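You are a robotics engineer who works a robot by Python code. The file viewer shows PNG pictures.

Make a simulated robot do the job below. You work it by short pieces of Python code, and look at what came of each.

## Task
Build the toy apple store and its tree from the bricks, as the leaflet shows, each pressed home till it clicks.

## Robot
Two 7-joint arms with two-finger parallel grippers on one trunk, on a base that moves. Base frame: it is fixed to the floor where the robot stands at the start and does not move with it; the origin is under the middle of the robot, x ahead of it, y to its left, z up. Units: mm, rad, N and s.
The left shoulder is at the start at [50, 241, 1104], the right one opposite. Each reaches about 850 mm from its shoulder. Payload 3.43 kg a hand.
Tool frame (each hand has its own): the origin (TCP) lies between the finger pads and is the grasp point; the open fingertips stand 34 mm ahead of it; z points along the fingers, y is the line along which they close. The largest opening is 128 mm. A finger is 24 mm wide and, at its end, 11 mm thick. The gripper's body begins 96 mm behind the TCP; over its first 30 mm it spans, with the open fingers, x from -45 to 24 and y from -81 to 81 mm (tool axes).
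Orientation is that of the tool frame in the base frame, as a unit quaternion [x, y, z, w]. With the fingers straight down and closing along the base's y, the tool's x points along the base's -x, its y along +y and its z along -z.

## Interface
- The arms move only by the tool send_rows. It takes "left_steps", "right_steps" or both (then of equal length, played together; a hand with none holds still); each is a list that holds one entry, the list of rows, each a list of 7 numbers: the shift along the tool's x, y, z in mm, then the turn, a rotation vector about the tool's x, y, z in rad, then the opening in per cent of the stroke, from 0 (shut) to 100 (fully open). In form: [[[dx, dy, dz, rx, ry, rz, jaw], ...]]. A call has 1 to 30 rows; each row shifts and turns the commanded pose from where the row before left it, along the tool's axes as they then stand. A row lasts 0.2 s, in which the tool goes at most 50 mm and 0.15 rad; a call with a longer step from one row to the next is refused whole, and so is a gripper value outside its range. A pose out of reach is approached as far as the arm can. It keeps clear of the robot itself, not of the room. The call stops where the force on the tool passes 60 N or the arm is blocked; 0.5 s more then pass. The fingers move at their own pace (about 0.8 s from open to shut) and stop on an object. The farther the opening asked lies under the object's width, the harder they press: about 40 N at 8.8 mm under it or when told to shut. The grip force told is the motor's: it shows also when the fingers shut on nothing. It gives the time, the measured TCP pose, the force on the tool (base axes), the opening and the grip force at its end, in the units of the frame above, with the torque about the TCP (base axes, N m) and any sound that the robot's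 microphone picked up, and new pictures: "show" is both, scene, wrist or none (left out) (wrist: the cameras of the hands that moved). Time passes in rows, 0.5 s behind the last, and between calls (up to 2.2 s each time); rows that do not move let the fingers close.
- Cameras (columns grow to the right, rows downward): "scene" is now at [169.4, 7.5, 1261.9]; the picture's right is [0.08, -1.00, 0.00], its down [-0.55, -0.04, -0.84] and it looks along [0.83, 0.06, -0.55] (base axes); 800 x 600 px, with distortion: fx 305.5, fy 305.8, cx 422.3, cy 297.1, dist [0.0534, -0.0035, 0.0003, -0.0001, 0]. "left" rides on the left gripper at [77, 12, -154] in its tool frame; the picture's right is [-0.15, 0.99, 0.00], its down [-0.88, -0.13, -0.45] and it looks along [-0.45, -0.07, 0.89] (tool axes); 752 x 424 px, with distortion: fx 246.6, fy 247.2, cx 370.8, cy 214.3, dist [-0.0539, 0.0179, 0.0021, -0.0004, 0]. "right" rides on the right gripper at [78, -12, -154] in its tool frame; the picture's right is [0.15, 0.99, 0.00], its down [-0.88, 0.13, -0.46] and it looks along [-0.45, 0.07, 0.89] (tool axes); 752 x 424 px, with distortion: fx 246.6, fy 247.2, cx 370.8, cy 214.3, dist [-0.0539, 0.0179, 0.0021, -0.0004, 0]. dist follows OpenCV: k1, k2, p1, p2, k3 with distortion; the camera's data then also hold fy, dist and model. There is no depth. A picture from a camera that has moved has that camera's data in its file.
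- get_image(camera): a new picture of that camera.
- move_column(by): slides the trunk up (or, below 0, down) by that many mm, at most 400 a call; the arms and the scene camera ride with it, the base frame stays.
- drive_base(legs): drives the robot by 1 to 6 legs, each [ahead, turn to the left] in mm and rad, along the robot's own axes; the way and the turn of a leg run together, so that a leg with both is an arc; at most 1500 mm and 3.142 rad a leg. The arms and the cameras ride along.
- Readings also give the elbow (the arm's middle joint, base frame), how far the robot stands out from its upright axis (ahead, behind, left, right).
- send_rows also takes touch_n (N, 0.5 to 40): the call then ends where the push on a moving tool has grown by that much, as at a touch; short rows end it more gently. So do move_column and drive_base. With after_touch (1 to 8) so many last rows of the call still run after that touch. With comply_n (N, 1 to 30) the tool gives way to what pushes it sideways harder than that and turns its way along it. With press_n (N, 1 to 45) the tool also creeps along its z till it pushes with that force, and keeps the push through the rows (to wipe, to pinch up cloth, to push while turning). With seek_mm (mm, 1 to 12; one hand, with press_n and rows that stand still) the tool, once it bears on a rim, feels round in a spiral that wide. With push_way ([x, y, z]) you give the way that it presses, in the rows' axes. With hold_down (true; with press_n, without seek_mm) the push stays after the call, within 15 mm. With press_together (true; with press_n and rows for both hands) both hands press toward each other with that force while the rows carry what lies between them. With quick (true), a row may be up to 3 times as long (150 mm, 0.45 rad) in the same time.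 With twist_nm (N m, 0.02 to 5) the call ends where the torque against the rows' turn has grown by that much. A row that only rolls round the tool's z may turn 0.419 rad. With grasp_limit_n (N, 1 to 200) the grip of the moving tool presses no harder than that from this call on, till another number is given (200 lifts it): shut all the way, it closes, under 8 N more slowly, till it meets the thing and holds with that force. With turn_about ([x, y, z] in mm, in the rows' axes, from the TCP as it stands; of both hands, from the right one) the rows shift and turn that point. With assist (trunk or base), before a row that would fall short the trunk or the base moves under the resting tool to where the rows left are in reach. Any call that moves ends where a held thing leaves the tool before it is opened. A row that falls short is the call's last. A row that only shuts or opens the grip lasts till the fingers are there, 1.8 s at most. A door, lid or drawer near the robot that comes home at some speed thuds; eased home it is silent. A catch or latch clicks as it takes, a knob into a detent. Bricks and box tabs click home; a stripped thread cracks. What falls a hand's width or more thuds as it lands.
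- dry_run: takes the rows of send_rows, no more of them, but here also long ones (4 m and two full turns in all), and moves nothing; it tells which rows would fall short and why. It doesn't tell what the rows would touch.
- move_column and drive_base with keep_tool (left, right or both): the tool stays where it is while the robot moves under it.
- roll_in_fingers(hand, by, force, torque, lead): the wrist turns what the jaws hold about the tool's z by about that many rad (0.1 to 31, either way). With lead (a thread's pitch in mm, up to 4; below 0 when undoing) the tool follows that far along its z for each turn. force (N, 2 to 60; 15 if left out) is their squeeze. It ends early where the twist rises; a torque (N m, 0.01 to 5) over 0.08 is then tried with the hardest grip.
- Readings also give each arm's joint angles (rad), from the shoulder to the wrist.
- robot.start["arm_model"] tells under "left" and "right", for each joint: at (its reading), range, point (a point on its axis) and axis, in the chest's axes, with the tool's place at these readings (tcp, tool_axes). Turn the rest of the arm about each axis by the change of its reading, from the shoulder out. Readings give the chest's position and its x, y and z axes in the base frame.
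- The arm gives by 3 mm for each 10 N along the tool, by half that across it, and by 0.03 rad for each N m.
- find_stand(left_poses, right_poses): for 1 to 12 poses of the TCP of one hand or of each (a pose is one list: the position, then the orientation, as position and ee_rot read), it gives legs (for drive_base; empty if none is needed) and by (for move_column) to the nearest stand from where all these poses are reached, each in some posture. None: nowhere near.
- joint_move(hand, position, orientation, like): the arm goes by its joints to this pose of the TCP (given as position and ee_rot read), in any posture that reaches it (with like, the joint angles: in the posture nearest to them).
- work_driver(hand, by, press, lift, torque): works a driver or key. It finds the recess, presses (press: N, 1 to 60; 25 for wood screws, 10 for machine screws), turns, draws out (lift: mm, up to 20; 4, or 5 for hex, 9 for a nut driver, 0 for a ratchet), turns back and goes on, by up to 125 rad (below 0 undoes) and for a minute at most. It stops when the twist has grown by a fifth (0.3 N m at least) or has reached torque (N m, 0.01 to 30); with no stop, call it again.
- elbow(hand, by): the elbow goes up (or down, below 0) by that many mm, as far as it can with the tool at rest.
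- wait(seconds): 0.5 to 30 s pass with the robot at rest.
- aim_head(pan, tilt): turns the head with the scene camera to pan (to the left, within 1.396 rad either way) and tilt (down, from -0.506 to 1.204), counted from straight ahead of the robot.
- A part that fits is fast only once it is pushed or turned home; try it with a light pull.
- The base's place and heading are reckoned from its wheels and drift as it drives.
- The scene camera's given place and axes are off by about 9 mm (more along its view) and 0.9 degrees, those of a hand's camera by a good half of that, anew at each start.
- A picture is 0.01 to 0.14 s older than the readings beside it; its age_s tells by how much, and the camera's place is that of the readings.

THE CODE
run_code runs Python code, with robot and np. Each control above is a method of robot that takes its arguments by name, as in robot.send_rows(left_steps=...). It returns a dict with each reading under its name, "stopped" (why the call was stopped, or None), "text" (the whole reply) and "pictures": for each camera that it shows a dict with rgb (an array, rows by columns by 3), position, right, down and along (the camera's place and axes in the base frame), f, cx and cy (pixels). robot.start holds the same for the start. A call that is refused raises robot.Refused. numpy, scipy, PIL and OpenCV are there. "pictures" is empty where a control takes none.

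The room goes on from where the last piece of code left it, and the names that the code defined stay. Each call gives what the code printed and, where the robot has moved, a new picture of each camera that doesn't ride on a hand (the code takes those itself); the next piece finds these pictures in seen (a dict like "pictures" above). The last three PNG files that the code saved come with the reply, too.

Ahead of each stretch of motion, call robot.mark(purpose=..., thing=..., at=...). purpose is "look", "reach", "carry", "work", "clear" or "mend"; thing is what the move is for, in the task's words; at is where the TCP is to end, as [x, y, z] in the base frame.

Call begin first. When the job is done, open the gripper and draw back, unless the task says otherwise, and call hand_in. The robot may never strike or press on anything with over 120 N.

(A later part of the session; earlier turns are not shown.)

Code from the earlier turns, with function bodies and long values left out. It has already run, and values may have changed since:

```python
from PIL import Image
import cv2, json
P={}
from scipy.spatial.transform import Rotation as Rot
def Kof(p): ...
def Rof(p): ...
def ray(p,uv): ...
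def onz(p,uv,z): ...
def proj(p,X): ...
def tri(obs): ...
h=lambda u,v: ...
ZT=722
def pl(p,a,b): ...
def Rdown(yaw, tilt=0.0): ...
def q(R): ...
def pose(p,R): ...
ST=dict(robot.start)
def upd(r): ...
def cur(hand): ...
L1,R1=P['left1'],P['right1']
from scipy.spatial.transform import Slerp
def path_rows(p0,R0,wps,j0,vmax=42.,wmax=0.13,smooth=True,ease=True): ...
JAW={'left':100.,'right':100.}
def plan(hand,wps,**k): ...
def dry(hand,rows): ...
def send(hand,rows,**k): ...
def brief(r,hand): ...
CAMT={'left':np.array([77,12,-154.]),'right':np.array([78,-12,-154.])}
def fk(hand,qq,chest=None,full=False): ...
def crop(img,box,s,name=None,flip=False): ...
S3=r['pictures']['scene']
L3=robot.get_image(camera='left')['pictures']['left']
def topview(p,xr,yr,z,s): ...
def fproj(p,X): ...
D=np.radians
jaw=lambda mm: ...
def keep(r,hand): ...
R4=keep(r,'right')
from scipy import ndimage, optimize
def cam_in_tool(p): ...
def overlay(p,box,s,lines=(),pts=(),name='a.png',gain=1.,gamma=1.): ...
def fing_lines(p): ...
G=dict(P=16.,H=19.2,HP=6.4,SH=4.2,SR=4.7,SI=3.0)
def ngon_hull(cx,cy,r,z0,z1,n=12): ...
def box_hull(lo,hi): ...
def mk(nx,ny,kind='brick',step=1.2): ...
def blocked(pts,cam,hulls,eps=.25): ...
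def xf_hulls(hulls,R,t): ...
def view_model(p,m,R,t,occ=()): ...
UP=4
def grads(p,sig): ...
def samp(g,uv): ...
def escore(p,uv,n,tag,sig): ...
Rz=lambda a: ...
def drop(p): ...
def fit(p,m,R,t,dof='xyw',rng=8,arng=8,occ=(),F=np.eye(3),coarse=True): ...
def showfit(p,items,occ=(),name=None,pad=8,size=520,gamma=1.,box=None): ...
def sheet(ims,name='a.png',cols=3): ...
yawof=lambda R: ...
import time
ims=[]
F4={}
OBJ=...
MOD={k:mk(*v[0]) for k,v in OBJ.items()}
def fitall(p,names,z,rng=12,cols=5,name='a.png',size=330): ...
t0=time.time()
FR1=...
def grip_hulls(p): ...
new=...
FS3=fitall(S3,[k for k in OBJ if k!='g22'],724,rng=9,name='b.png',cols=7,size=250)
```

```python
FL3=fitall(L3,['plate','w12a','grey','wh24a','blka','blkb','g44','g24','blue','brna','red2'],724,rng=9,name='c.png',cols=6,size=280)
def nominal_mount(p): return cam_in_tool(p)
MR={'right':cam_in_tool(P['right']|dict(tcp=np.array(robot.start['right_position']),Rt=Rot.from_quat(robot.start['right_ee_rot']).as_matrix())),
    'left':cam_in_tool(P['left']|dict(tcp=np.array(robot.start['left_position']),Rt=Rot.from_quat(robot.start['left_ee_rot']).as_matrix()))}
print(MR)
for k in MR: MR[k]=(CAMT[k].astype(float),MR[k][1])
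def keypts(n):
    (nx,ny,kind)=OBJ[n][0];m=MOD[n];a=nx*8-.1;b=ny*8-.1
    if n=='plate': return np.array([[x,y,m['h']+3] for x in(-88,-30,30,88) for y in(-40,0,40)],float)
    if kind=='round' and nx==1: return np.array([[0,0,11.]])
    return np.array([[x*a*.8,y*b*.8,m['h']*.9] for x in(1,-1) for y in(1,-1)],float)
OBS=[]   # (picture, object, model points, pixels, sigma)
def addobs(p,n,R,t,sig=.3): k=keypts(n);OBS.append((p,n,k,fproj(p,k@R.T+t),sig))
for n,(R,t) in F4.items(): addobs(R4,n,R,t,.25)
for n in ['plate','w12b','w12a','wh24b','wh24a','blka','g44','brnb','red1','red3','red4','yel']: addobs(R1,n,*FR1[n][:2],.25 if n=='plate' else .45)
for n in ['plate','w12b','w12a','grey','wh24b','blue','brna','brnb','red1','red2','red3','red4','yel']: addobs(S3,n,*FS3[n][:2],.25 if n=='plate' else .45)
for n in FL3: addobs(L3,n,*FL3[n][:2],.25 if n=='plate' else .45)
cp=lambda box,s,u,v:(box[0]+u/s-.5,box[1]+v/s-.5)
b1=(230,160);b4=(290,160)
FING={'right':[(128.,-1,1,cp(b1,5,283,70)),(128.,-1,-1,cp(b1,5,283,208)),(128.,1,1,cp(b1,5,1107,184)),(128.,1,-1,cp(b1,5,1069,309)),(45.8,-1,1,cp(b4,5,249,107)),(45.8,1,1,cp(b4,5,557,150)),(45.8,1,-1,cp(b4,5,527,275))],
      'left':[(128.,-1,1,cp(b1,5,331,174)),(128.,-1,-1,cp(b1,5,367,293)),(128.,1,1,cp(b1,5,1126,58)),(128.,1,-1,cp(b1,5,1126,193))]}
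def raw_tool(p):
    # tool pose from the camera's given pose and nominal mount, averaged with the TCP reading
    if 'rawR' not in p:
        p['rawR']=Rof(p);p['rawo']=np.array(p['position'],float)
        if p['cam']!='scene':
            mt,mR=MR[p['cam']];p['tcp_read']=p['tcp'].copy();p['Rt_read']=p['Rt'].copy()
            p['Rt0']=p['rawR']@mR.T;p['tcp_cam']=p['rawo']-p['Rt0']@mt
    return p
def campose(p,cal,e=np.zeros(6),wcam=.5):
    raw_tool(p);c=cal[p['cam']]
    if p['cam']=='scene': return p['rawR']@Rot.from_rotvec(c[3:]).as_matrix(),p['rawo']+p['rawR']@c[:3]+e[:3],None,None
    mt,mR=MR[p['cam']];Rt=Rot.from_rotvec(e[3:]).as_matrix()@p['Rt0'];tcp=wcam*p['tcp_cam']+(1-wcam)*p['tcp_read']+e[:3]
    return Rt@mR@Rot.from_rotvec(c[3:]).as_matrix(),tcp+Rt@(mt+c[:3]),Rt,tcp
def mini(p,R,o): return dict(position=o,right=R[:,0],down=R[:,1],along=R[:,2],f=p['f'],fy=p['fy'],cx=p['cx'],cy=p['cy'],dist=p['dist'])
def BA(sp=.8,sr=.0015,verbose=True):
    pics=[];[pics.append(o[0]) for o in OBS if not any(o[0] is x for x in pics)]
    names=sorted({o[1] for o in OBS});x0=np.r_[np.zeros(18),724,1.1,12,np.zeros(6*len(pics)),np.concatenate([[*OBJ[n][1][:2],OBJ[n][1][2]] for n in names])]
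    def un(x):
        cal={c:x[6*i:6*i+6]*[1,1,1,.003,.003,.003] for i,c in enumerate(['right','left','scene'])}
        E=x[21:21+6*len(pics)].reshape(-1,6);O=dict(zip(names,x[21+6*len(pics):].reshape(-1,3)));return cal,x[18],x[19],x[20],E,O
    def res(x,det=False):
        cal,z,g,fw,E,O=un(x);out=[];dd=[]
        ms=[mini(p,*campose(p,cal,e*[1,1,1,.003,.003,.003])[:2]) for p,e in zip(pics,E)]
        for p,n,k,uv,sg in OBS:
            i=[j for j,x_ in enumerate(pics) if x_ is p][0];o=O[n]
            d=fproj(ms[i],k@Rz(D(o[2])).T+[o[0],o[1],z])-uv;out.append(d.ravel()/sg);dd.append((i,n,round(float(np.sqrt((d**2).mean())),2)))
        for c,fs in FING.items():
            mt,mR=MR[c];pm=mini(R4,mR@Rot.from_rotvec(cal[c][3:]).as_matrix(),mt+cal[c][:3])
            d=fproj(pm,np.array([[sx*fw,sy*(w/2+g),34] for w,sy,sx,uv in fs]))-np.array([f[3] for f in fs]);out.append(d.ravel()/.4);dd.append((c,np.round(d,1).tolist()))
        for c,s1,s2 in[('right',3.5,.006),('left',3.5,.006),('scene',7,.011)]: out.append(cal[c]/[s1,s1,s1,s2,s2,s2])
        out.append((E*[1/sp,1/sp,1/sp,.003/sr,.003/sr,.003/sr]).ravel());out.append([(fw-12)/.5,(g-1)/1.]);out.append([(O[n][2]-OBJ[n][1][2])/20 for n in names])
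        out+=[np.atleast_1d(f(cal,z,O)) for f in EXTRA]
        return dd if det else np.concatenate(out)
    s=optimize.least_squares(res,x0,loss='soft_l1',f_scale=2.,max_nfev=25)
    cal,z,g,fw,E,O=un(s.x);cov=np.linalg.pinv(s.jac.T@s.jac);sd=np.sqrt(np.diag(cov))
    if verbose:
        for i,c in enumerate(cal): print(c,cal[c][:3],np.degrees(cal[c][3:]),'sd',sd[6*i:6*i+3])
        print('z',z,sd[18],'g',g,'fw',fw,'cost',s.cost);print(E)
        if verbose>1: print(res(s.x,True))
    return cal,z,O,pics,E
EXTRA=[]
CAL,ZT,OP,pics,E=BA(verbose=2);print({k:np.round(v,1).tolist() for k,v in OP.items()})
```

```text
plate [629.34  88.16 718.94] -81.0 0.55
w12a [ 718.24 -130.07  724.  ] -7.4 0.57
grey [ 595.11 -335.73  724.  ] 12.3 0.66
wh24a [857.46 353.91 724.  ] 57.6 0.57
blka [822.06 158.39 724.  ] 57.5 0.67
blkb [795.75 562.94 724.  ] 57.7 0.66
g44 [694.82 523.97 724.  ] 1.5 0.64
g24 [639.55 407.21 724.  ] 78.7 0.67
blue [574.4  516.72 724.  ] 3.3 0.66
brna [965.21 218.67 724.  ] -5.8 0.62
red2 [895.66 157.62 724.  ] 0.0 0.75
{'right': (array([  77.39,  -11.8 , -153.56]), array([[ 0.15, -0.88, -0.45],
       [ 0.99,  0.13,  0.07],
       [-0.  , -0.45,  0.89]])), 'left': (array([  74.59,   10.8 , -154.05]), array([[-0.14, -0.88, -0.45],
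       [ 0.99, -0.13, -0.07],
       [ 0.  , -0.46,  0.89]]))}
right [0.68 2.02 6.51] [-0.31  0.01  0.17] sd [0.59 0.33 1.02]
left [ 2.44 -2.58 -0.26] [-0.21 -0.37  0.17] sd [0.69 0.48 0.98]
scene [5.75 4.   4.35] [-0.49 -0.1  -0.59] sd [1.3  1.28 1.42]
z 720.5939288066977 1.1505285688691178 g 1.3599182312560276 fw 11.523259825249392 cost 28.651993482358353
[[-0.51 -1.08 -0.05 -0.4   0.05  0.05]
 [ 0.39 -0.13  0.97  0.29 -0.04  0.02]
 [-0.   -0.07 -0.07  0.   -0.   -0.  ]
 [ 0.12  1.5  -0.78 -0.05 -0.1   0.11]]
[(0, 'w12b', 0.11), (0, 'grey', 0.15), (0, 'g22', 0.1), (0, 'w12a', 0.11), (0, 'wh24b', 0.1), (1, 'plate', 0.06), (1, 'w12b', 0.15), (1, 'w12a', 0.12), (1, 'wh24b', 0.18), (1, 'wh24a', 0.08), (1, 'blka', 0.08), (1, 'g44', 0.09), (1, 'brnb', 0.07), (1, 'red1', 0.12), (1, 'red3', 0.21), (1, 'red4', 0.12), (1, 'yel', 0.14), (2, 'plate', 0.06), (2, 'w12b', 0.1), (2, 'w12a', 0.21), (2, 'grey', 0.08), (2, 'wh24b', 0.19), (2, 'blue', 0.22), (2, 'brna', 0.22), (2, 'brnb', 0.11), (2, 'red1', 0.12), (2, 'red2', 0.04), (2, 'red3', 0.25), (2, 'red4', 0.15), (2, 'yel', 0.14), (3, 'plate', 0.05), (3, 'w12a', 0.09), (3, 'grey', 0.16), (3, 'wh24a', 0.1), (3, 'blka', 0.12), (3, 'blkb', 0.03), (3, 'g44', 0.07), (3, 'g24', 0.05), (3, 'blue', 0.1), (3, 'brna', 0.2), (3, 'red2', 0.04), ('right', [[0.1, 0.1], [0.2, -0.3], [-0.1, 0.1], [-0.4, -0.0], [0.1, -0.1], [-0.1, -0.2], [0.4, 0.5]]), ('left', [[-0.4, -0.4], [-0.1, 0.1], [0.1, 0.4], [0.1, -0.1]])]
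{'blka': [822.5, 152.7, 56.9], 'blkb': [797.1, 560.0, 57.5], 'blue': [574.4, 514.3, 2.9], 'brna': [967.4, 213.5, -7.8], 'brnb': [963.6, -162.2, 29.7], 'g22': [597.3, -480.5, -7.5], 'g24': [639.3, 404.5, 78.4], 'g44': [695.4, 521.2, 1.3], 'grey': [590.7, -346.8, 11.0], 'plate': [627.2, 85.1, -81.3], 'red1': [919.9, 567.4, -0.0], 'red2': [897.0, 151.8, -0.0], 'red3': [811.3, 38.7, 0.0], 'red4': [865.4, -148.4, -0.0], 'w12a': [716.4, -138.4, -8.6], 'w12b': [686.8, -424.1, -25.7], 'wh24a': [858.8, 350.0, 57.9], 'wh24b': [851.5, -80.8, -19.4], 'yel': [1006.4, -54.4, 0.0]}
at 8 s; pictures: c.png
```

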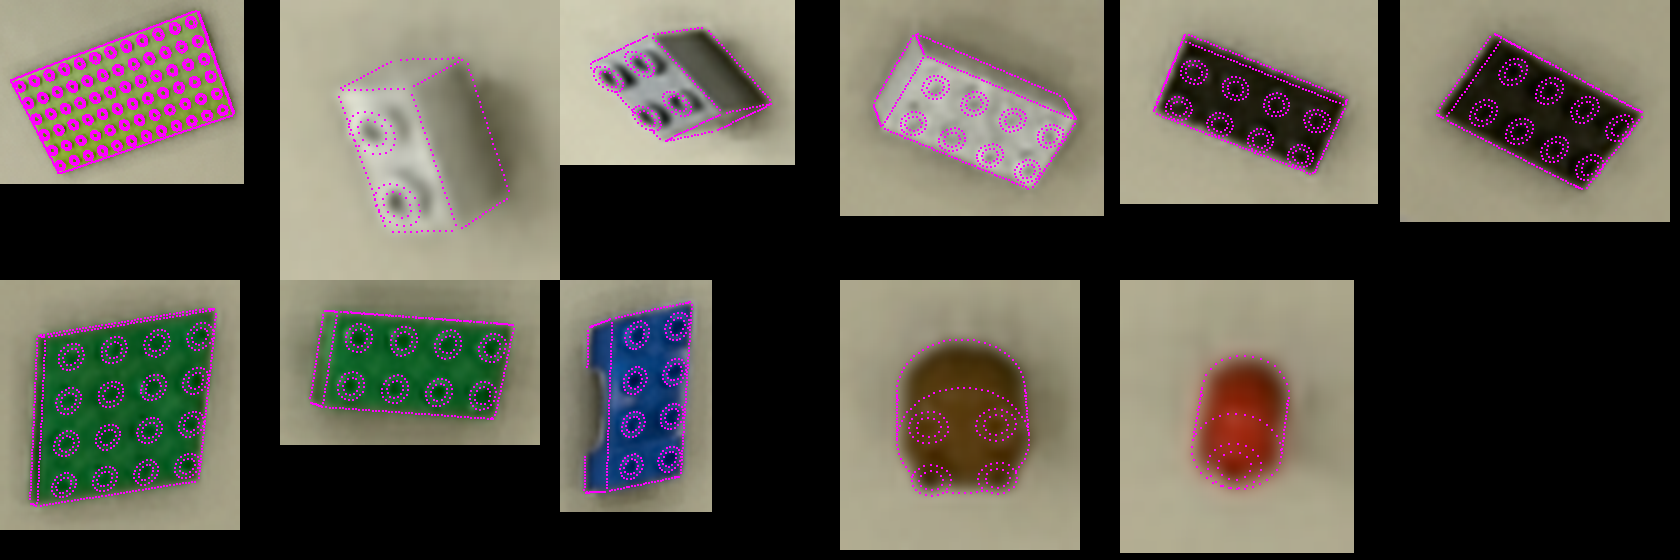

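```python
def calpic(p,e=np.zeros(6)):
    R,o,Rt,tcp=campose(p,CAL,e*[1,1,1,.003,.003,.003]);p['position']=o;p['right'],p['down'],p['along']=R.T
    if Rt is not None: p['Rt']=Rt;p['tcp']=tcp
    return p
for p,e in zip(pics,E): calpic(p,e)
OP['or1']=np.array([758,380,163.]);OP['or2']=np.array([850,452,43.6])
for n in('or1','or2'):
    R,t,s=fit(S3,MOD[n],Rz(D(OP[n][2])),[*OP[n][:2],ZT],'xyw',rng=8,arng=4);print(n,t,yawof(R),s);OP[n]=np.array([t[0],t[1],yawof(R)])
PL=dict(R=Rz(D(OP['plate'][2])),t=np.array([*OP['plate'][:2],ZT]))
def cell(u,v,z): return PL['t']+PL['R']@np.array([(u-6)*16.,(v-3)*16.,z])
def longrows(hand,wps):
    p,R=cur(hand);rows=[]
    for pn,Rn in wps:
        pn=np.array(pn,float);rows.append([*map(float,R.T@(pn-p)),*map(float,Rot.from_matrix(R.T@Rn).as_rotvec()),50.]);p,R=pn,Rn
    return rows
def W_(n,z,yaw): return ([*OP[n][:2],ZT+z],Rdown(D(yaw)))
def C_(u,v,z,yaw): return (cell(u,v,z),Rdown(D(yaw)))
print('L1',dry('left',longrows('left',[W_('wh24a',100,-32),W_('wh24a',41,-32),W_('wh24a',130,-32),C_(3,4,130,9),C_(3,4,65,9),C_(3,4,130,9),W_('blue',100,-87),W_('blue',41,-87),W_('blue',130,-87),C_(3,2,130,9),C_(3,2,65,9),C_(3,2,130,9),W_('blka',100,-33),W_('blka',35,-33),W_('blka',130,-33),C_(2,3,130,-81),C_(2,3,80,-81),C_(2,3,140,-81),W_('blkb',100,-33),W_('blkb',35,-33)])))
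print('L2',dry('left',longrows('left',[W_('blue',100,93),W_('blue',41,93),W_('blue',130,93),C_(3,2,130,9),C_(3,2,65,9),C_(3,2,130,9),W_('wh24a',100,-32),W_('wh24a',41,-32),W_('wh24a',130,-32),C_(3,4,130,9),C_(3,4,65,9)])))
print('R',dry('right',longrows('right',[W_('w12b',41,-26),W_('w12b',110,-26),([640,-200,ZT+110],Rdown(0))])))
```

```text
or1 [756.22 388.19 720.59] 160.71235029115303 0.6423780834852747
or2 [851.11 450.15 720.59] 43.932590384293526 0.5837610808730465
L1 left hand would fall short: row 2, 5, 11, 12, 13, 14, 15, 16, 20 (row 2: joint 1, 2 at its end (1 is at the shoulder); short by 47.0 mm and 0.0 rad; another posture of the arm reaches the last pose; with assist the robot looks for a place from which the rows are in reach)
L2 every row is in reach
R every row is in reach
at 8 s; pictures: scene
```

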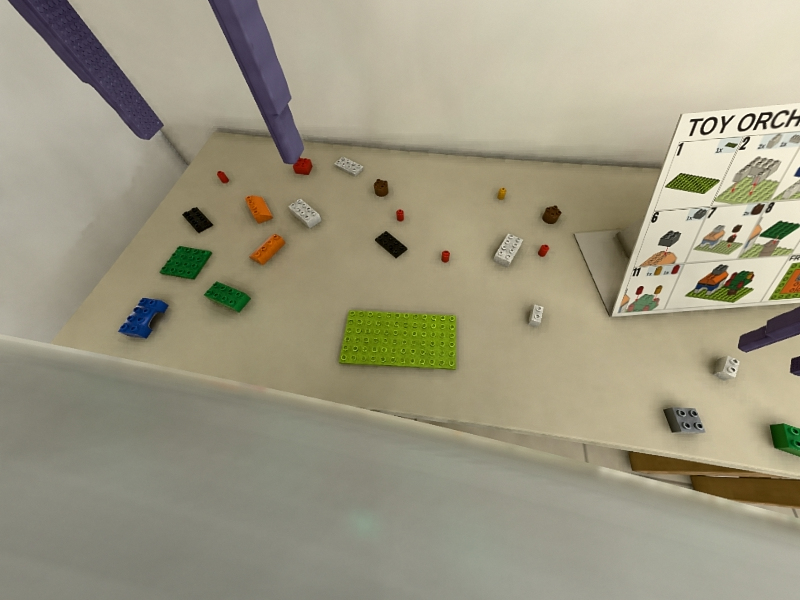

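```python
def plan_from(p,wps,hand,**k): return path_rows(p['tcp'],p['Rt'],wps,JAW[hand],**k)
def shot(hand,r=None):
    if r is None or hand not in r['pictures']:
        r2=robot.get_image(camera=hand);r=dict(ST);r['pictures']=r2['pictures']
    return calpic(keep(r,hand))
Z0=[0.]*6
tg=np.array([*OP['w12b'][:2],ZT+34+7]);Rg=Rdown(D(OP['w12b'][2]))
rows=plan_from(R4,[(tg+[0,0,22],Rg,jaw(36)),(tg,Rg,jaw(30))],'right',vmax=25)
rows.append(Z0+[0.])
print(np.array(rows))
robot.mark(purpose='reach',thing='white 1x2 brick',at=tg.tolist())
r=send('right',rows,show='wrist');brief(r,'right')
R5=shot('right',r);print(tg,R5['tcp'],R5['tcp_cam'],R5['tcp_read'])
m=MOD['w12b']
R,t,s=fit(R5,m,Rz(D(OP['w12b'][2])),[*OP['w12b'][:2],ZT],'xyzw',rng=3,arng=0);print(t,yawof(R),s,R5['Rt'].T@(t-R5['tcp']))
showfit(R5,[(m,R,t)],name='a.png',pad=25,size=800)
```

```text
[[-0.17  0.1  12.17 -0.    0.    0.02 33.8 ]
 [-0.33  0.17 22.13 -0.    0.    0.03 29.9 ]
 [-0.17  0.08 22.13 -0.    0.    0.01 25.56]
 [ 0.   -0.    9.96  0.    0.    0.   23.44]
 [ 0.    0.    0.    0.    0.    0.    0.  ]]
t 10.2 stopped None pos [688.2, -423.6, 761.7] F [-0.3, 1.0, 0.3] T [-0.01, -0.01, 0.0] w 14.5 gf 40.1 q [1.257, 1.382, -1.564, 1.857, -1.716, 1.304, -2.21] elb [423.7, -540.9, 1081.0]
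   > right joints allow a turn about the tool's z of: [5.061, -0.698]
[ 686.81 -424.06  761.59] [ 688.07 -423.86  761.2 ] [ 687.94 -424.11  760.71] [ 688.2 -423.6  761.7]
[ 689.67 -424.55  716.35] -24.2335588875552 0.5717604172024788 [-1.7   0.3  44.86]
at 10 s; pictures: scene, a.png
```

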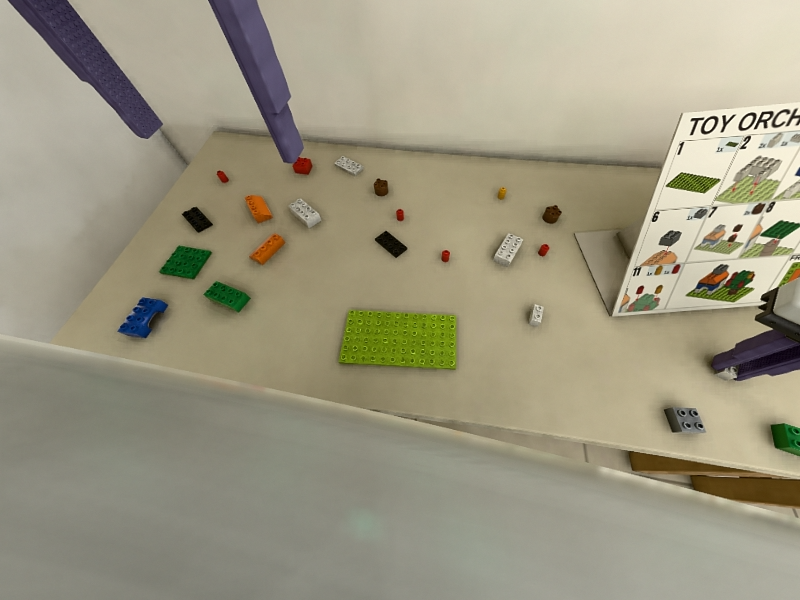

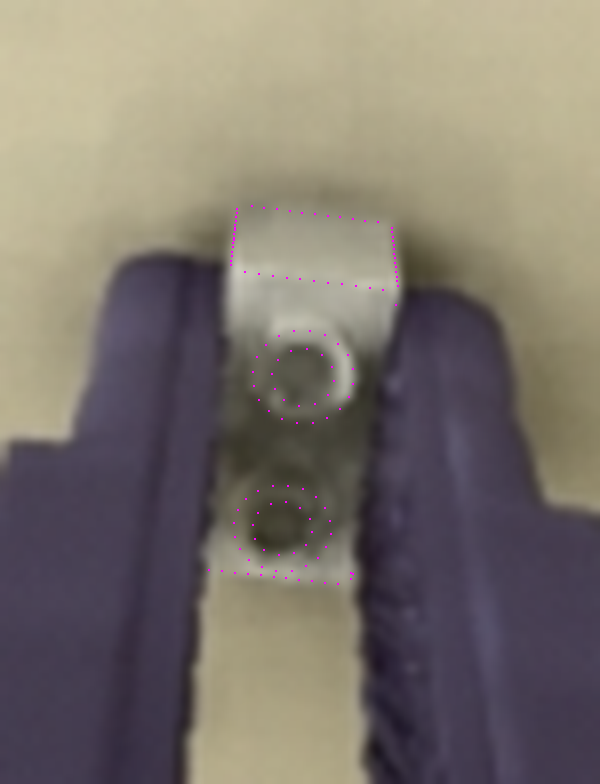

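```python
HELD={}
def inhand(p,n,Rw,tw,dof='xy',show=None,rng=2):
    """Rw,tw: expected world pose; snaps to the tool axes, fits shifts in the tool frame; stores pose in tool frame"""
    Rr=p['Rt'].T@Rw;Rr=np.round(Rr) if OBJ[n][0][2]!='round' else Rr
    tr=p['Rt'].T@(np.array(tw)-p['tcp']);tr[1]=0
    R,t,s=fit(p,MOD[n],p['Rt']@Rr,p['tcp']+p['Rt']@tr,dof,rng=rng,arng=0,F=p['Rt']@np.diag([1,-1,-1.]))
    HELD[p['cam']]=(n,p['Rt'].T@R,p['Rt'].T@(t-p['tcp']))
    print('in hand',n,HELD[p['cam']][2],'turn',np.degrees(Rot.from_matrix(HELD[p['cam']][1]@Rr.T).as_rotvec()),'score',round(s,2))
    if show: showfit(p,[(MOD[n],R,t)],name=show,pad=14,size=600,gamma=.75)
    return R,t
inhand(R5,'w12b',Rz(D(OP['w12b'][2])),[*OP['w12b'][:2],ZT],show='b.png')
def tool_for(hand,Rw,tw):
    n,Rr,tr=HELD[hand];Rt=Rw@Rr.T;return np.array(tw)-Rt@tr,Rt
def send2(rl,rr,delay_l=0,delay_r=0,**k):
    rl=[Z0+[JAW['left']]]*delay_l+rl;rr=[Z0+[JAW['right']]]*delay_r+rr
    n=max(len(rl),len(rr));rl=rl+[Z0+[rl[-1][6]]]*(n-len(rl));rr=rr+[Z0+[rr[-1][6]]]*(n-len(rr))
    if k.pop('dry',False): return robot.dry_run(left_steps=[rl],right_steps=[rr])['text']
    r=upd(robot.send_rows(left_steps=[rl],right_steps=[rr],**k));JAW['left']=rl[-1][6];JAW['right']=rr[-1][6];return r
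Rw=PL['R']@Rz(D(90));tw=cell(1.5,2,6.4)
tg,Rg=tool_for('right',Rw,tw+[0,0,16]);print(tg,yawof(-Rg))
p0=R5['tcp']
rr=plan_from(R5,[(p0+[0,8,55],R5['Rt'],0),((p0+tg)/2*[1,1,0]+[0,0,ZT+115],Rdown(D(-8)),0),(tg+[0,-8,36],Rg,0),(tg,Rg,0)],'right')
tl=np.array([*OP['blue'][:2],ZT+100])
rl=plan('left',[([600,470,930],Rdown(D(70)),jaw(100)),(tl,Rdown(D(93)),jaw(90))])
print(len(rl),len(rr),send2(rl,rr,dry=True))
```

```text
in hand w12b [ 0.64 -0.36 40.61] turn [0. 0. 0.] score 0.58
[601.05 154.26 783.61] 8.709400823520623
14 17 every row is in reach
at 10 s; pictures: scene, b.png
```

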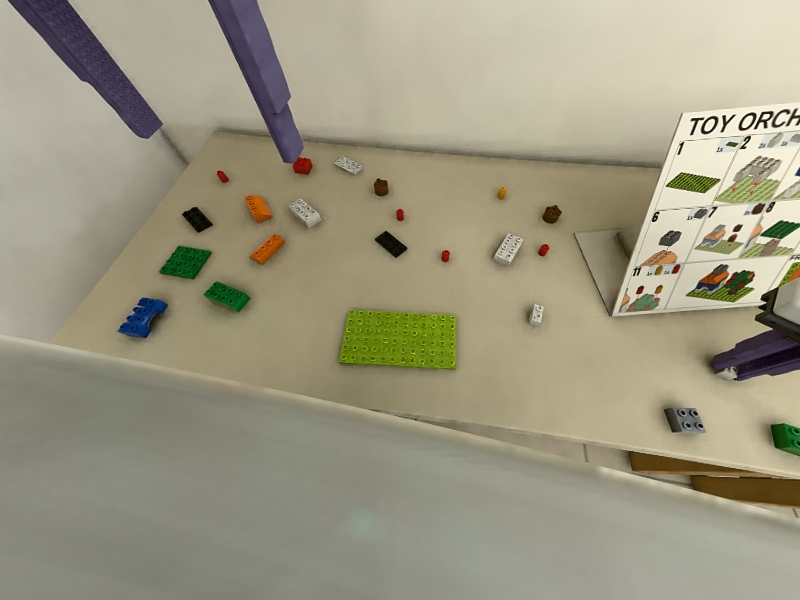

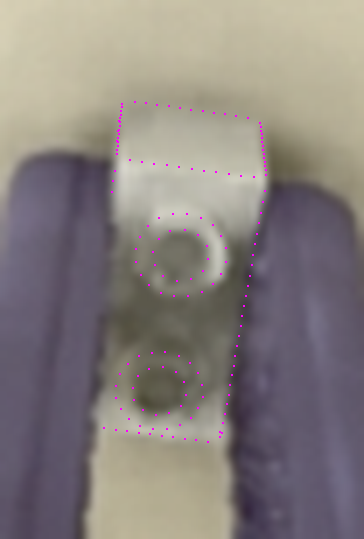

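```python
robot.mark(purpose='carry',thing='white 1x2 brick',at=tg.tolist())
r=send2(rl,rr,show='wrist');brief(r,'right');brief(r,'left')
R6=shot('right',r);L6=shot('left',r);print(tg,R6['tcp_cam'],R6['tcp_read'],np.degrees(Rot.from_matrix(R6['Rt']@Rg.T).as_rotvec()))
def heldw(p):
    n,Rr,tr=HELD[p['cam']];return MOD[n],p['Rt']@Rr,p['tcp']+p['Rt']@tr
hm=heldw(R6);occ=xf_hulls(hm[0]['hulls'],hm[1],hm[2])
R,t,s=fit(R6,MOD['plate'],PL['R'],PL['t'],'xyzuvw',rng=4,arng=0,occ=occ);print(t,np.degrees(Rot.from_matrix(R@PL['R'].T).as_rotvec()),s)
F6=(R,t)
showfit(R6,[(MOD['plate'],R,t),hm],name='a.png',size=1600)
crop(R6['rgb'],(0,0,752,424),1.5,'b.png')
```

```text
t 14.6 stopped None pos [600.9, 154.9, 787.1] F [-0.2, 0.5, 0.3] T [0.0, 0.01, 0.01] w 14.5 gf 39.9 q [1.356, -0.251, -1.646, 1.501, -1.777, 1.527, -1.525] elb [640.6, -146.8, 1036.7]
   > left joints allow a turn about the tool's z of: [4.712, -1.396]
   > right joints allow a turn about the tool's z of: [3.316, -1.396]
t 14.6 stopped None pos [575.1, 517.0, 820.2] F [0.3, -0.5, 0.8] T [0.0, 0.03, 0.01] w 90.1 gf 0.1 q [-0.766, 1.124, 0.871, 2.026, 1.306, -1.754, 1.723] elb [279.6, 525.3, 1003.8]
   > left joints allow a turn about the tool's z of: [4.712, -1.396]
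   > right joints allow a turn about the tool's z of: [3.316, -1.396]
[601.05 154.26 783.61] [602.07 155.37 789.01] [600.9 154.9 787.1] [ 0.59 -0.05 -0.36]
[627.22  85.1  720.83] [ 0.04 -0.07  0.02] 0.7202613340098134
at 15 s; pictures: scene, a.png, b.png
```

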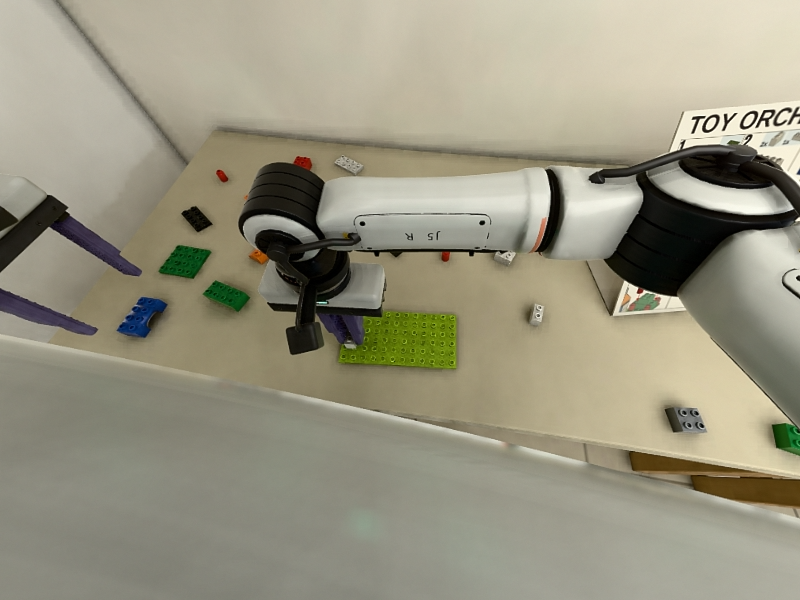

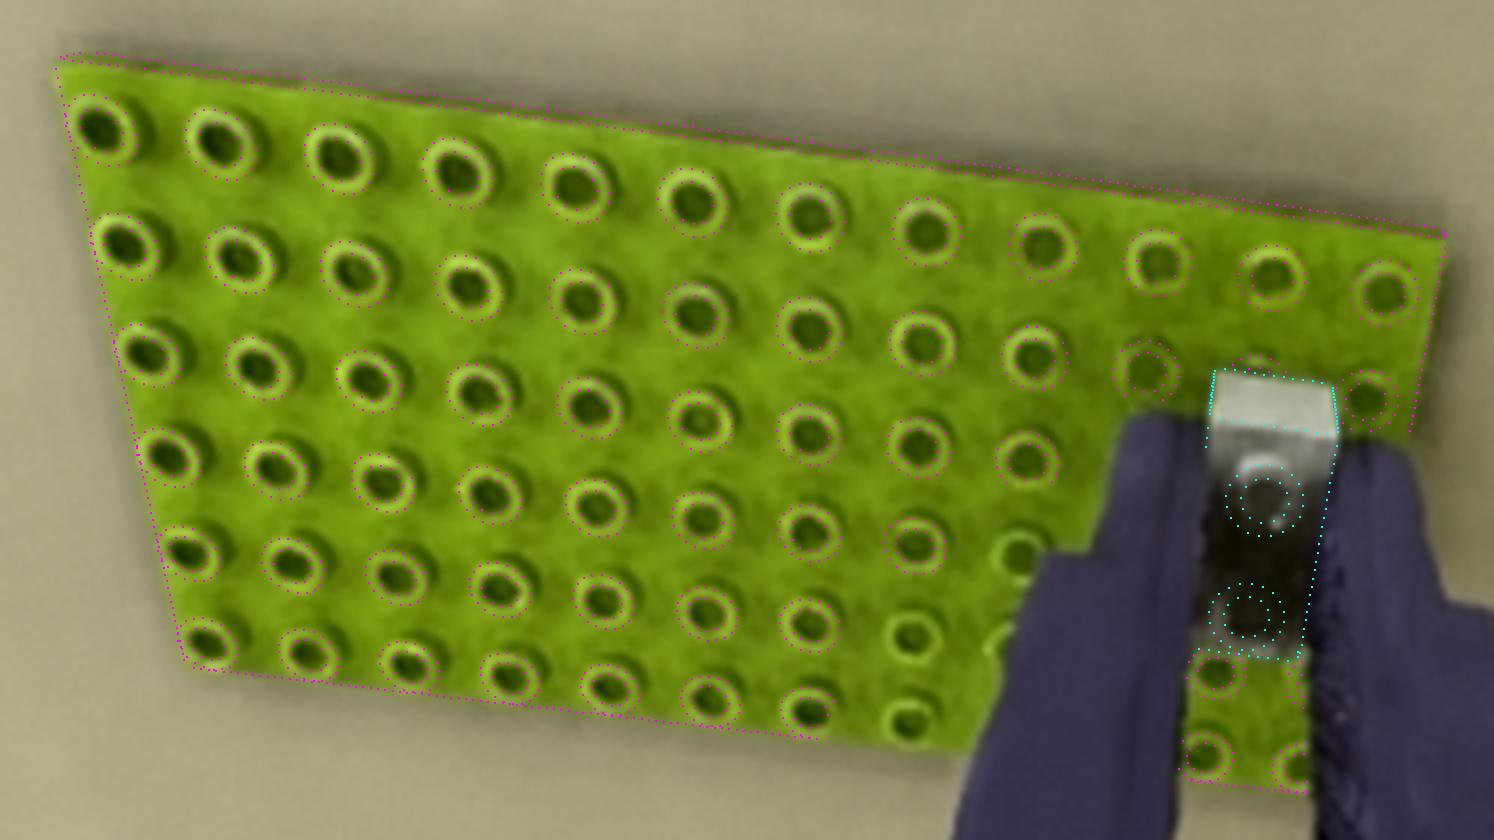

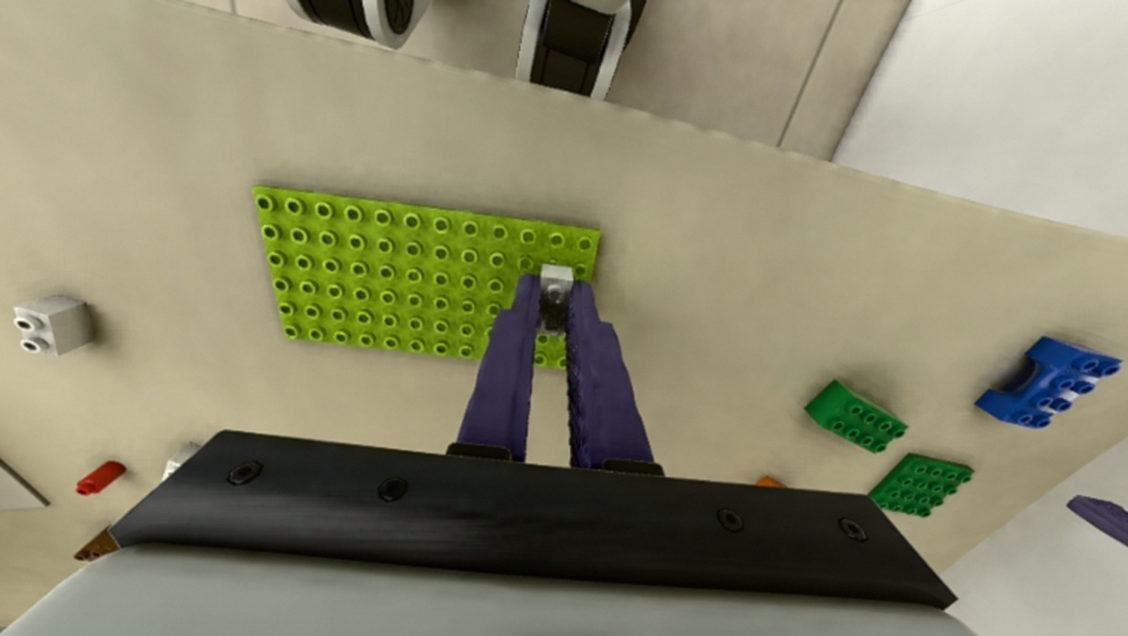

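```python
addobs(R6,'plate',*F6,.15)
def platefit(p,dof='xyzw',extra=(),rng=3,name=None,size=1100):
    occ=list(extra)
    items=[]
    if HELD.get(p['cam']): hm=heldw(p);occ+=xf_hulls(hm[0]['hulls'],hm[1],hm[2]);items=[hm]
    m=AS()
    R,t,s=fit(p,m,PL['R'],PL['t'],dof,rng=rng,arng=0,occ=occ)
    print('plate shift',t-PL['t'],'turn',np.degrees(Rot.from_matrix(R@PL['R'].T).as_rotvec()),'score',round(s,2))
    if name: showfit(p,[(m,R,t)]+items,name=name,size=size,gamma=.8)
    return R,t
BUILT=[]   # (name, yaw in plate frame, u, v, z)
_as={}
def AS():
    key=len(BUILT)
    if key not in _as:
        parts=[(MOD['plate'],np.eye(3),np.zeros(3))]+[(MOD[n],Rz(D(a)),np.array([(u-6)*16.,(v-3)*16.,z])) for n,a,u,v,z in BUILT]
        pts=np.vstack([m['pts']@R.T+t for m,R,t in parts]);tan=np.vstack([m['tan']@R.T for m,R,t in parts]);tag=np.concatenate([m['tag'] for m,R,t in parts])
        bodies=[xf_hulls(m['hulls'][:1],R,t)[0] for m,R,t in parts]
        ins=lambda X,e: np.any([(X@A.T-b<-e).all(1) for A,b in bodies],0)
        ok=~ins(pts,.3);hulls=list(bodies)
        for m,R,t in parts:
            for s_,hh in zip(m['studs'],xf_hulls(m['hulls'][1:],R,t)):
                if not ins((R@s_+t)[None],.3)[0]: hulls.append(hh)
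        _as[key]=dict(pts=pts[ok],tan=tan[ok],tag=tag[ok],hulls=hulls,cyl=[],h=6.4)
    return _as[key]
def target(Rp,tp,a,u,v,z): return Rp@Rz(D(a)),tp+Rp@np.array([(u-6)*16.,(v-3)*16.,z])
def err(p,Rp,tp,spec):
    m,R,t=heldw(p);Rw,tw=target(Rp,tp,*spec)
    e=Rp.T@(t-tw);a=np.degrees(Rp.T@Rot.from_matrix(R@Rw.T).as_rotvec());print('brick off target (u,v,z)',e,'deg',a);return e,a
spec=(90,1.5,2,6.4)
Rp,tp=platefit(R6);err(R6,Rp,tp,spec)
Rw,tw=target(Rp,tp,*spec);tg,Rg=tool_for('right',Rw,tw+[0,0,6.5])
rows=plan_from(R6,[(tg,Rg,0)],'right',vmax=8);print(np.array(rows))
r=send('right',rows,show='wrist');brief(r,'right')
R7=shot('right',r);Rp,tp=platefit(R7);err(R7,Rp,tp,spec)
```

```text
plate shift [0.02 0.04 0.23] turn [0.   0.   0.01] score 0.72
brick off target (u,v,z) [-1.18  0.66 20.22] deg [ 0.14  0.57 -0.38]
[[ 0.16 -0.25  3.77  0.    0.   -0.    0.  ]
 [ 0.29 -0.43  6.86  0.    0.   -0.    0.  ]
 [ 0.13 -0.18  3.09  0.    0.   -0.    0.  ]]
t 15.5 stopped None pos [602.9, 153.9, 773.7] F [0.0, -0.1, -0.1] T [-0.02, 0.01, -0.02] w 14.4 gf 40.4 q [1.339, -0.257, -1.674, 1.484, -1.792, 1.51, -1.539] elb [636.3, -141.6, 1033.3]
   > right joints allow a turn about the tool's z of: [3.142, -1.396]
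plate shift [ 0.65  1.4  -0.53] turn [ 0.    0.   -0.01] score 0.72
brick off target (u,v,z) [0.63 0.79 6.49] deg [0.17 0.05 0.14]
at 16 s; pictures: scene
```

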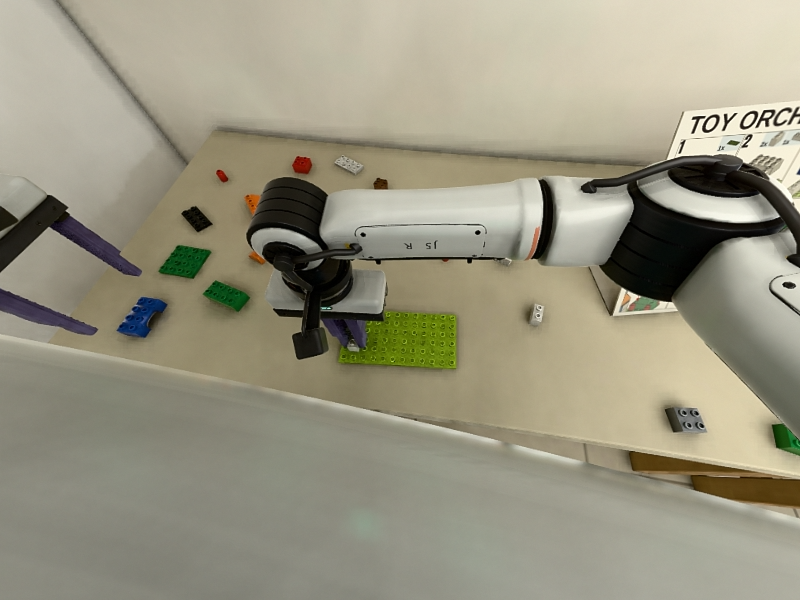

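```python
Rw,tw=target(Rp,tp,*spec);tg,Rg=tool_for('right',Rw,tw+[0,0,5.0])
rows=plan_from(R7,[(tg,Rg,0)],'right',vmax=8);print(np.array(rows))
robot.mark(purpose='work',thing='white 1x2 brick',at=(tg-[0,0,5]).tolist())
r=send('right',rows);brief(r,'right')
r=send('right',[Z0+[0.]]*3,press_n=25,seek_mm=3,show='wrist');brief(r,'right')
R8=shot('right',r);Rp,tp=platefit(R8,name='a.png');err(R8,Rp,tp,spec)
```

```text
[[0.68 0.66 1.49 0.   0.   0.   0.  ]]
t 16.1 stopped None pos [601.0, 154.9, 771.9] F [-0.3, -0.3, 0.2] T [0.0, 0.0, 0.01] w 14.4 gf 39.7 q [1.335, -0.26, -1.677, 1.482, -1.794, 1.508, -1.538] elb [638.0, -143.0, 1029.4]
   > right joints allow a turn about the tool's z of: [3.142, -1.396]
t 18.5 stopped stopped in row 3 (right hand): it sank and bears again, or is held from two sides; the commanded pose is now the measured one pos [600.2, 155.2, 767.7] F [-0.1, 0.4, 0.5] T [0.04, -0.01, 0.0] w 14.4 gf 39.3 q [1.33, -0.265, -1.688, 1.473, -1.798, 1.503, -1.536] elb [636.2, -142.5, 1031.6]
   > right joints allow a turn about the tool's z of: [2.967, -1.396]
   > the right tool went since the first touch: [-0.1, 0.2, -0.7]
   > heard: click
   > stopped in row 3 (right hand): it sank and bears again, or is held from two sides; the commanded pose is now the measured one
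plate shift [-0.01  0.78 -0.38] turn [0.   0.   0.09] score 0.72
brick off target (u,v,z) [ 0.05  0.06 -0.14] deg [ 0.17 -0.3  -0.21]
at 19 s; pictures: scene, a.png
```

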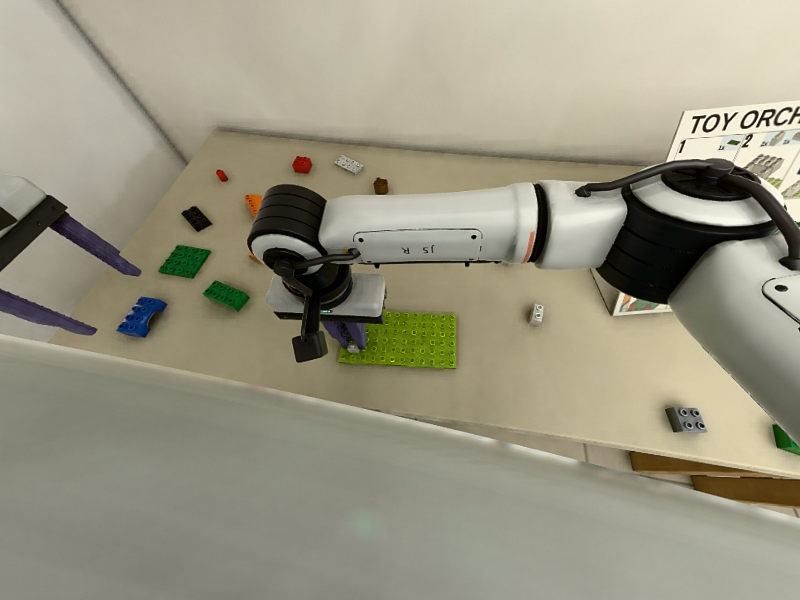

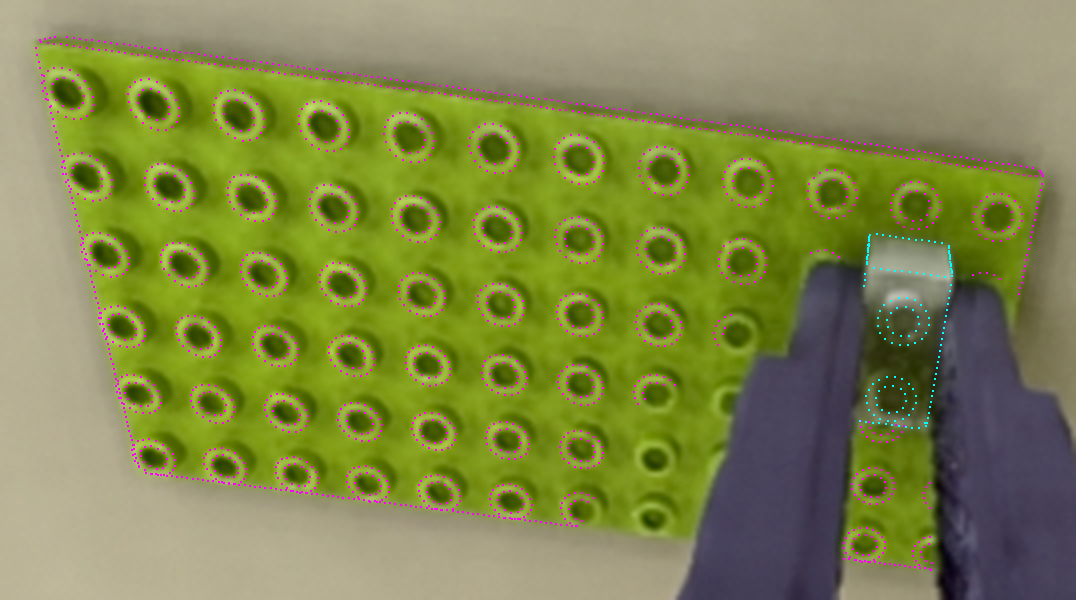

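```python
def commit(hand,spec):
    BUILT.append((HELD[hand][0],*spec));HELD[hand]=None
def topz(): return ZT+max([6.4]+[z+MOD[n]['h'] for n,a,u,v,z in BUILT])+4.5
def leave_rows(p,hand,open_mm,goal,Rgoal,goal_open,clear=None,via=()):
    """open, rise clear of the build, flow to the goal"""
    p0,R0=p['tcp'],p['Rt'];zc=max((clear or topz())+34+22,p0[2]+32);j=jaw(open_mm)
    goal=np.array(goal,float);d=(goal-p0)*[1,1,0];Ld=np.linalg.norm(d)
    sl=Slerp([0,1],Rot.from_matrix([R0,Rgoal]))
    wps=[([p0[0],p0[1],zc],R0,j)]
    if via: wps+=[(a,b,jaw(goal_open)) for a,b in via]
    else:
        f=min(.5,110/Ld);mid=p0+d*f;mid[2]=max(zc+8,goal[2]+10)
        wps.append((mid,sl([f]).as_matrix()[0],j+(jaw(goal_open)-j)*f))
    wps.append((goal,Rgoal,jaw(goal_open)))
    return [Z0+[j]]+path_rows(p0,R0,wps,j)
def seepiece(p,n,name=None,rng=6,arng=4):
    o=OP[n];one=OBJ[n][0][:2]==(1,1)
    R,t,s=fit(p,MOD[n],Rz(D(o[2])),[o[0],o[1],ZT],'xy' if one else 'xyw',rng=rng,arng=arng)
    print('see',n,t[:2],'shift',t[:2]-o[:2],'yaw',round(yawof(R),1),'score',round(s,2))
    im=showfit(p,[(MOD[n],R,t)],name=name,pad=12,size=450,gamma=.75)
    return R,t,s,im
def grasp(p,hand,n,R,t,tip,open_mm,yaw=None,off=0.,thing='',**k):
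    # yaw snaps to the nearest quarter turn of the piece; off: piece's centre along tool x
    cy=yawof(p['Rt']@np.diag([-1,1,-1.]))
    if yaw is None: a=yawof(R);yaw=a+90*np.round((cy-a)/90)
    Rg=Rdown(D(yaw));tg=np.array([t[0],t[1],ZT+34+tip])-off*Rg[:,0]
    hz=p['tcp'][2]-tg[2]
    rows=plan_from(p,[(tg+[0,0,hz*.55],Rg,(JAW[hand]+jaw(open_mm))/2),(tg,Rg,jaw(open_mm))],hand,vmax=22)+[Z0+[0.]]
    robot.mark(purpose='reach',thing=thing,at=tg.tolist())
    r=send(hand,rows,show='wrist',**k);brief(r,hand)
    return shot(hand,r)
def carry_rows(p,hand,spec,above=16,clear=None,via=()):
    Rw,tw=target(PL['R'],PL['t'],*spec);tg,Rg=tool_for(hand,Rw,tw+[0,0,above])
    p0,R0=p['tcp'],p['Rt'];hz=HELD[hand][2][2];zc=max((clear or topz())+hz+16,ZT+24+hz+22,tg[2]+18)
    d=(tg-p0)*[1,1,0];Ld=np.linalg.norm(d);sl=Slerp([0,1],Rot.from_matrix([R0,Rg]))
    f0=min(.1,8/Ld);a=p0+d*f0;a[2]=ZT+24+hz+22
    f1=max(.35,1-150/Ld);b=p0+d*f1;b[2]=zc+6
    c=tg-d/Ld*5;c[2]=zc
    wps=[(a,R0,0)]+([(x,y,0) for x,y in via] if via else [(b,sl([f1]).as_matrix()[0],0)])+[(c,Rg,0),(tg,Rg,0)]
    return plan_from(p,wps,hand),tg
commit('right',spec)
n='w12a';goal=np.array([*OP[n][:2],ZT+34+50])
rows=leave_rows(R8,'right',28,goal,Rdown(D(OP[n][2])),38);print(len(rows),dry('right',rows))
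robot.mark(purpose='reach',thing='white 1x2 brick',at=goal.tolist())
r=send('right',rows,show='wrist');brief(r,'right');p=shot('right',r)
R,t,s,im=seepiece(p,n,'a.png')
if s>.55:
    p=grasp(p,'right',n,R,t,7,28,thing='white 1x2 brick');inhand(p,n,R,t,show='b.png')
    spec=(90,4.5,2,6.4);rows,tg=carry_rows(p,'right',spec,above=14);print(len(rows),dry('right',rows))
    robot.mark(purpose='carry',thing='white 1x2 brick',at=tg.tolist())
    r=send('right',rows,show='wrist');brief(r,'right');p=shot('right',r)
    Rp,tp=platefit(p,name='c.png');err(p,Rp,tp,spec)
```

```text
11 every row is in reach
t 21.8 stopped None pos [717.9, -140.0, 803.8] F [0.9, 0.9, -0.3] T [0.01, 0.0, 0.04] w 41.4 gf 0.0 q [1.419, 0.663, -1.592, 1.909, -1.719, 1.506, -1.744] elb [609.6, -416.8, 1064.1]
   > right joints allow a turn about the tool's z of: [4.887, -1.222]
see w12a [ 717.07 -138.23] shift [0.7  0.19] yaw -7.4 score 0.69
t 23.5 stopped None pos [716.7, -138.5, 760.6] F [-1.1, 0.7, -0.3] T [0.0, 0.0, 0.0] w 14.6 gf 39.9 q [1.344, 0.649, -1.634, 1.869, -1.796, 1.431, -1.77] elb [605.1, -413.4, 1040.2]
   > right joints allow a turn about the tool's z of: [5.061, -1.222]
in hand w12a [-0.34 -0.42 40.39] turn [0. 0. 0.] score 0.56
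9 every row is in reach
t 25.8 stopped None pos [605.7, 109.3, 781.3] F [-0.6, -0.8, 0.1] T [-0.01, -0.02, 0.0] w 14.6 gf 39.9 q [1.358, -0.113, -1.662, 1.656, -1.787, 1.527, -1.513] elb [649.4, -187.5, 1035.7]
   > right joints allow a turn about the tool's z of: [4.712, -1.396]
plate shift [0.94 1.16 0.32] turn [0.   0.   0.11] score 0.7
brick off target (u,v,z) [-2.26 -0.96 14.32] deg [ 0.34 -0.15  0.03]
at 26 s; pictures: scene, a.png, b.png, c.png
```

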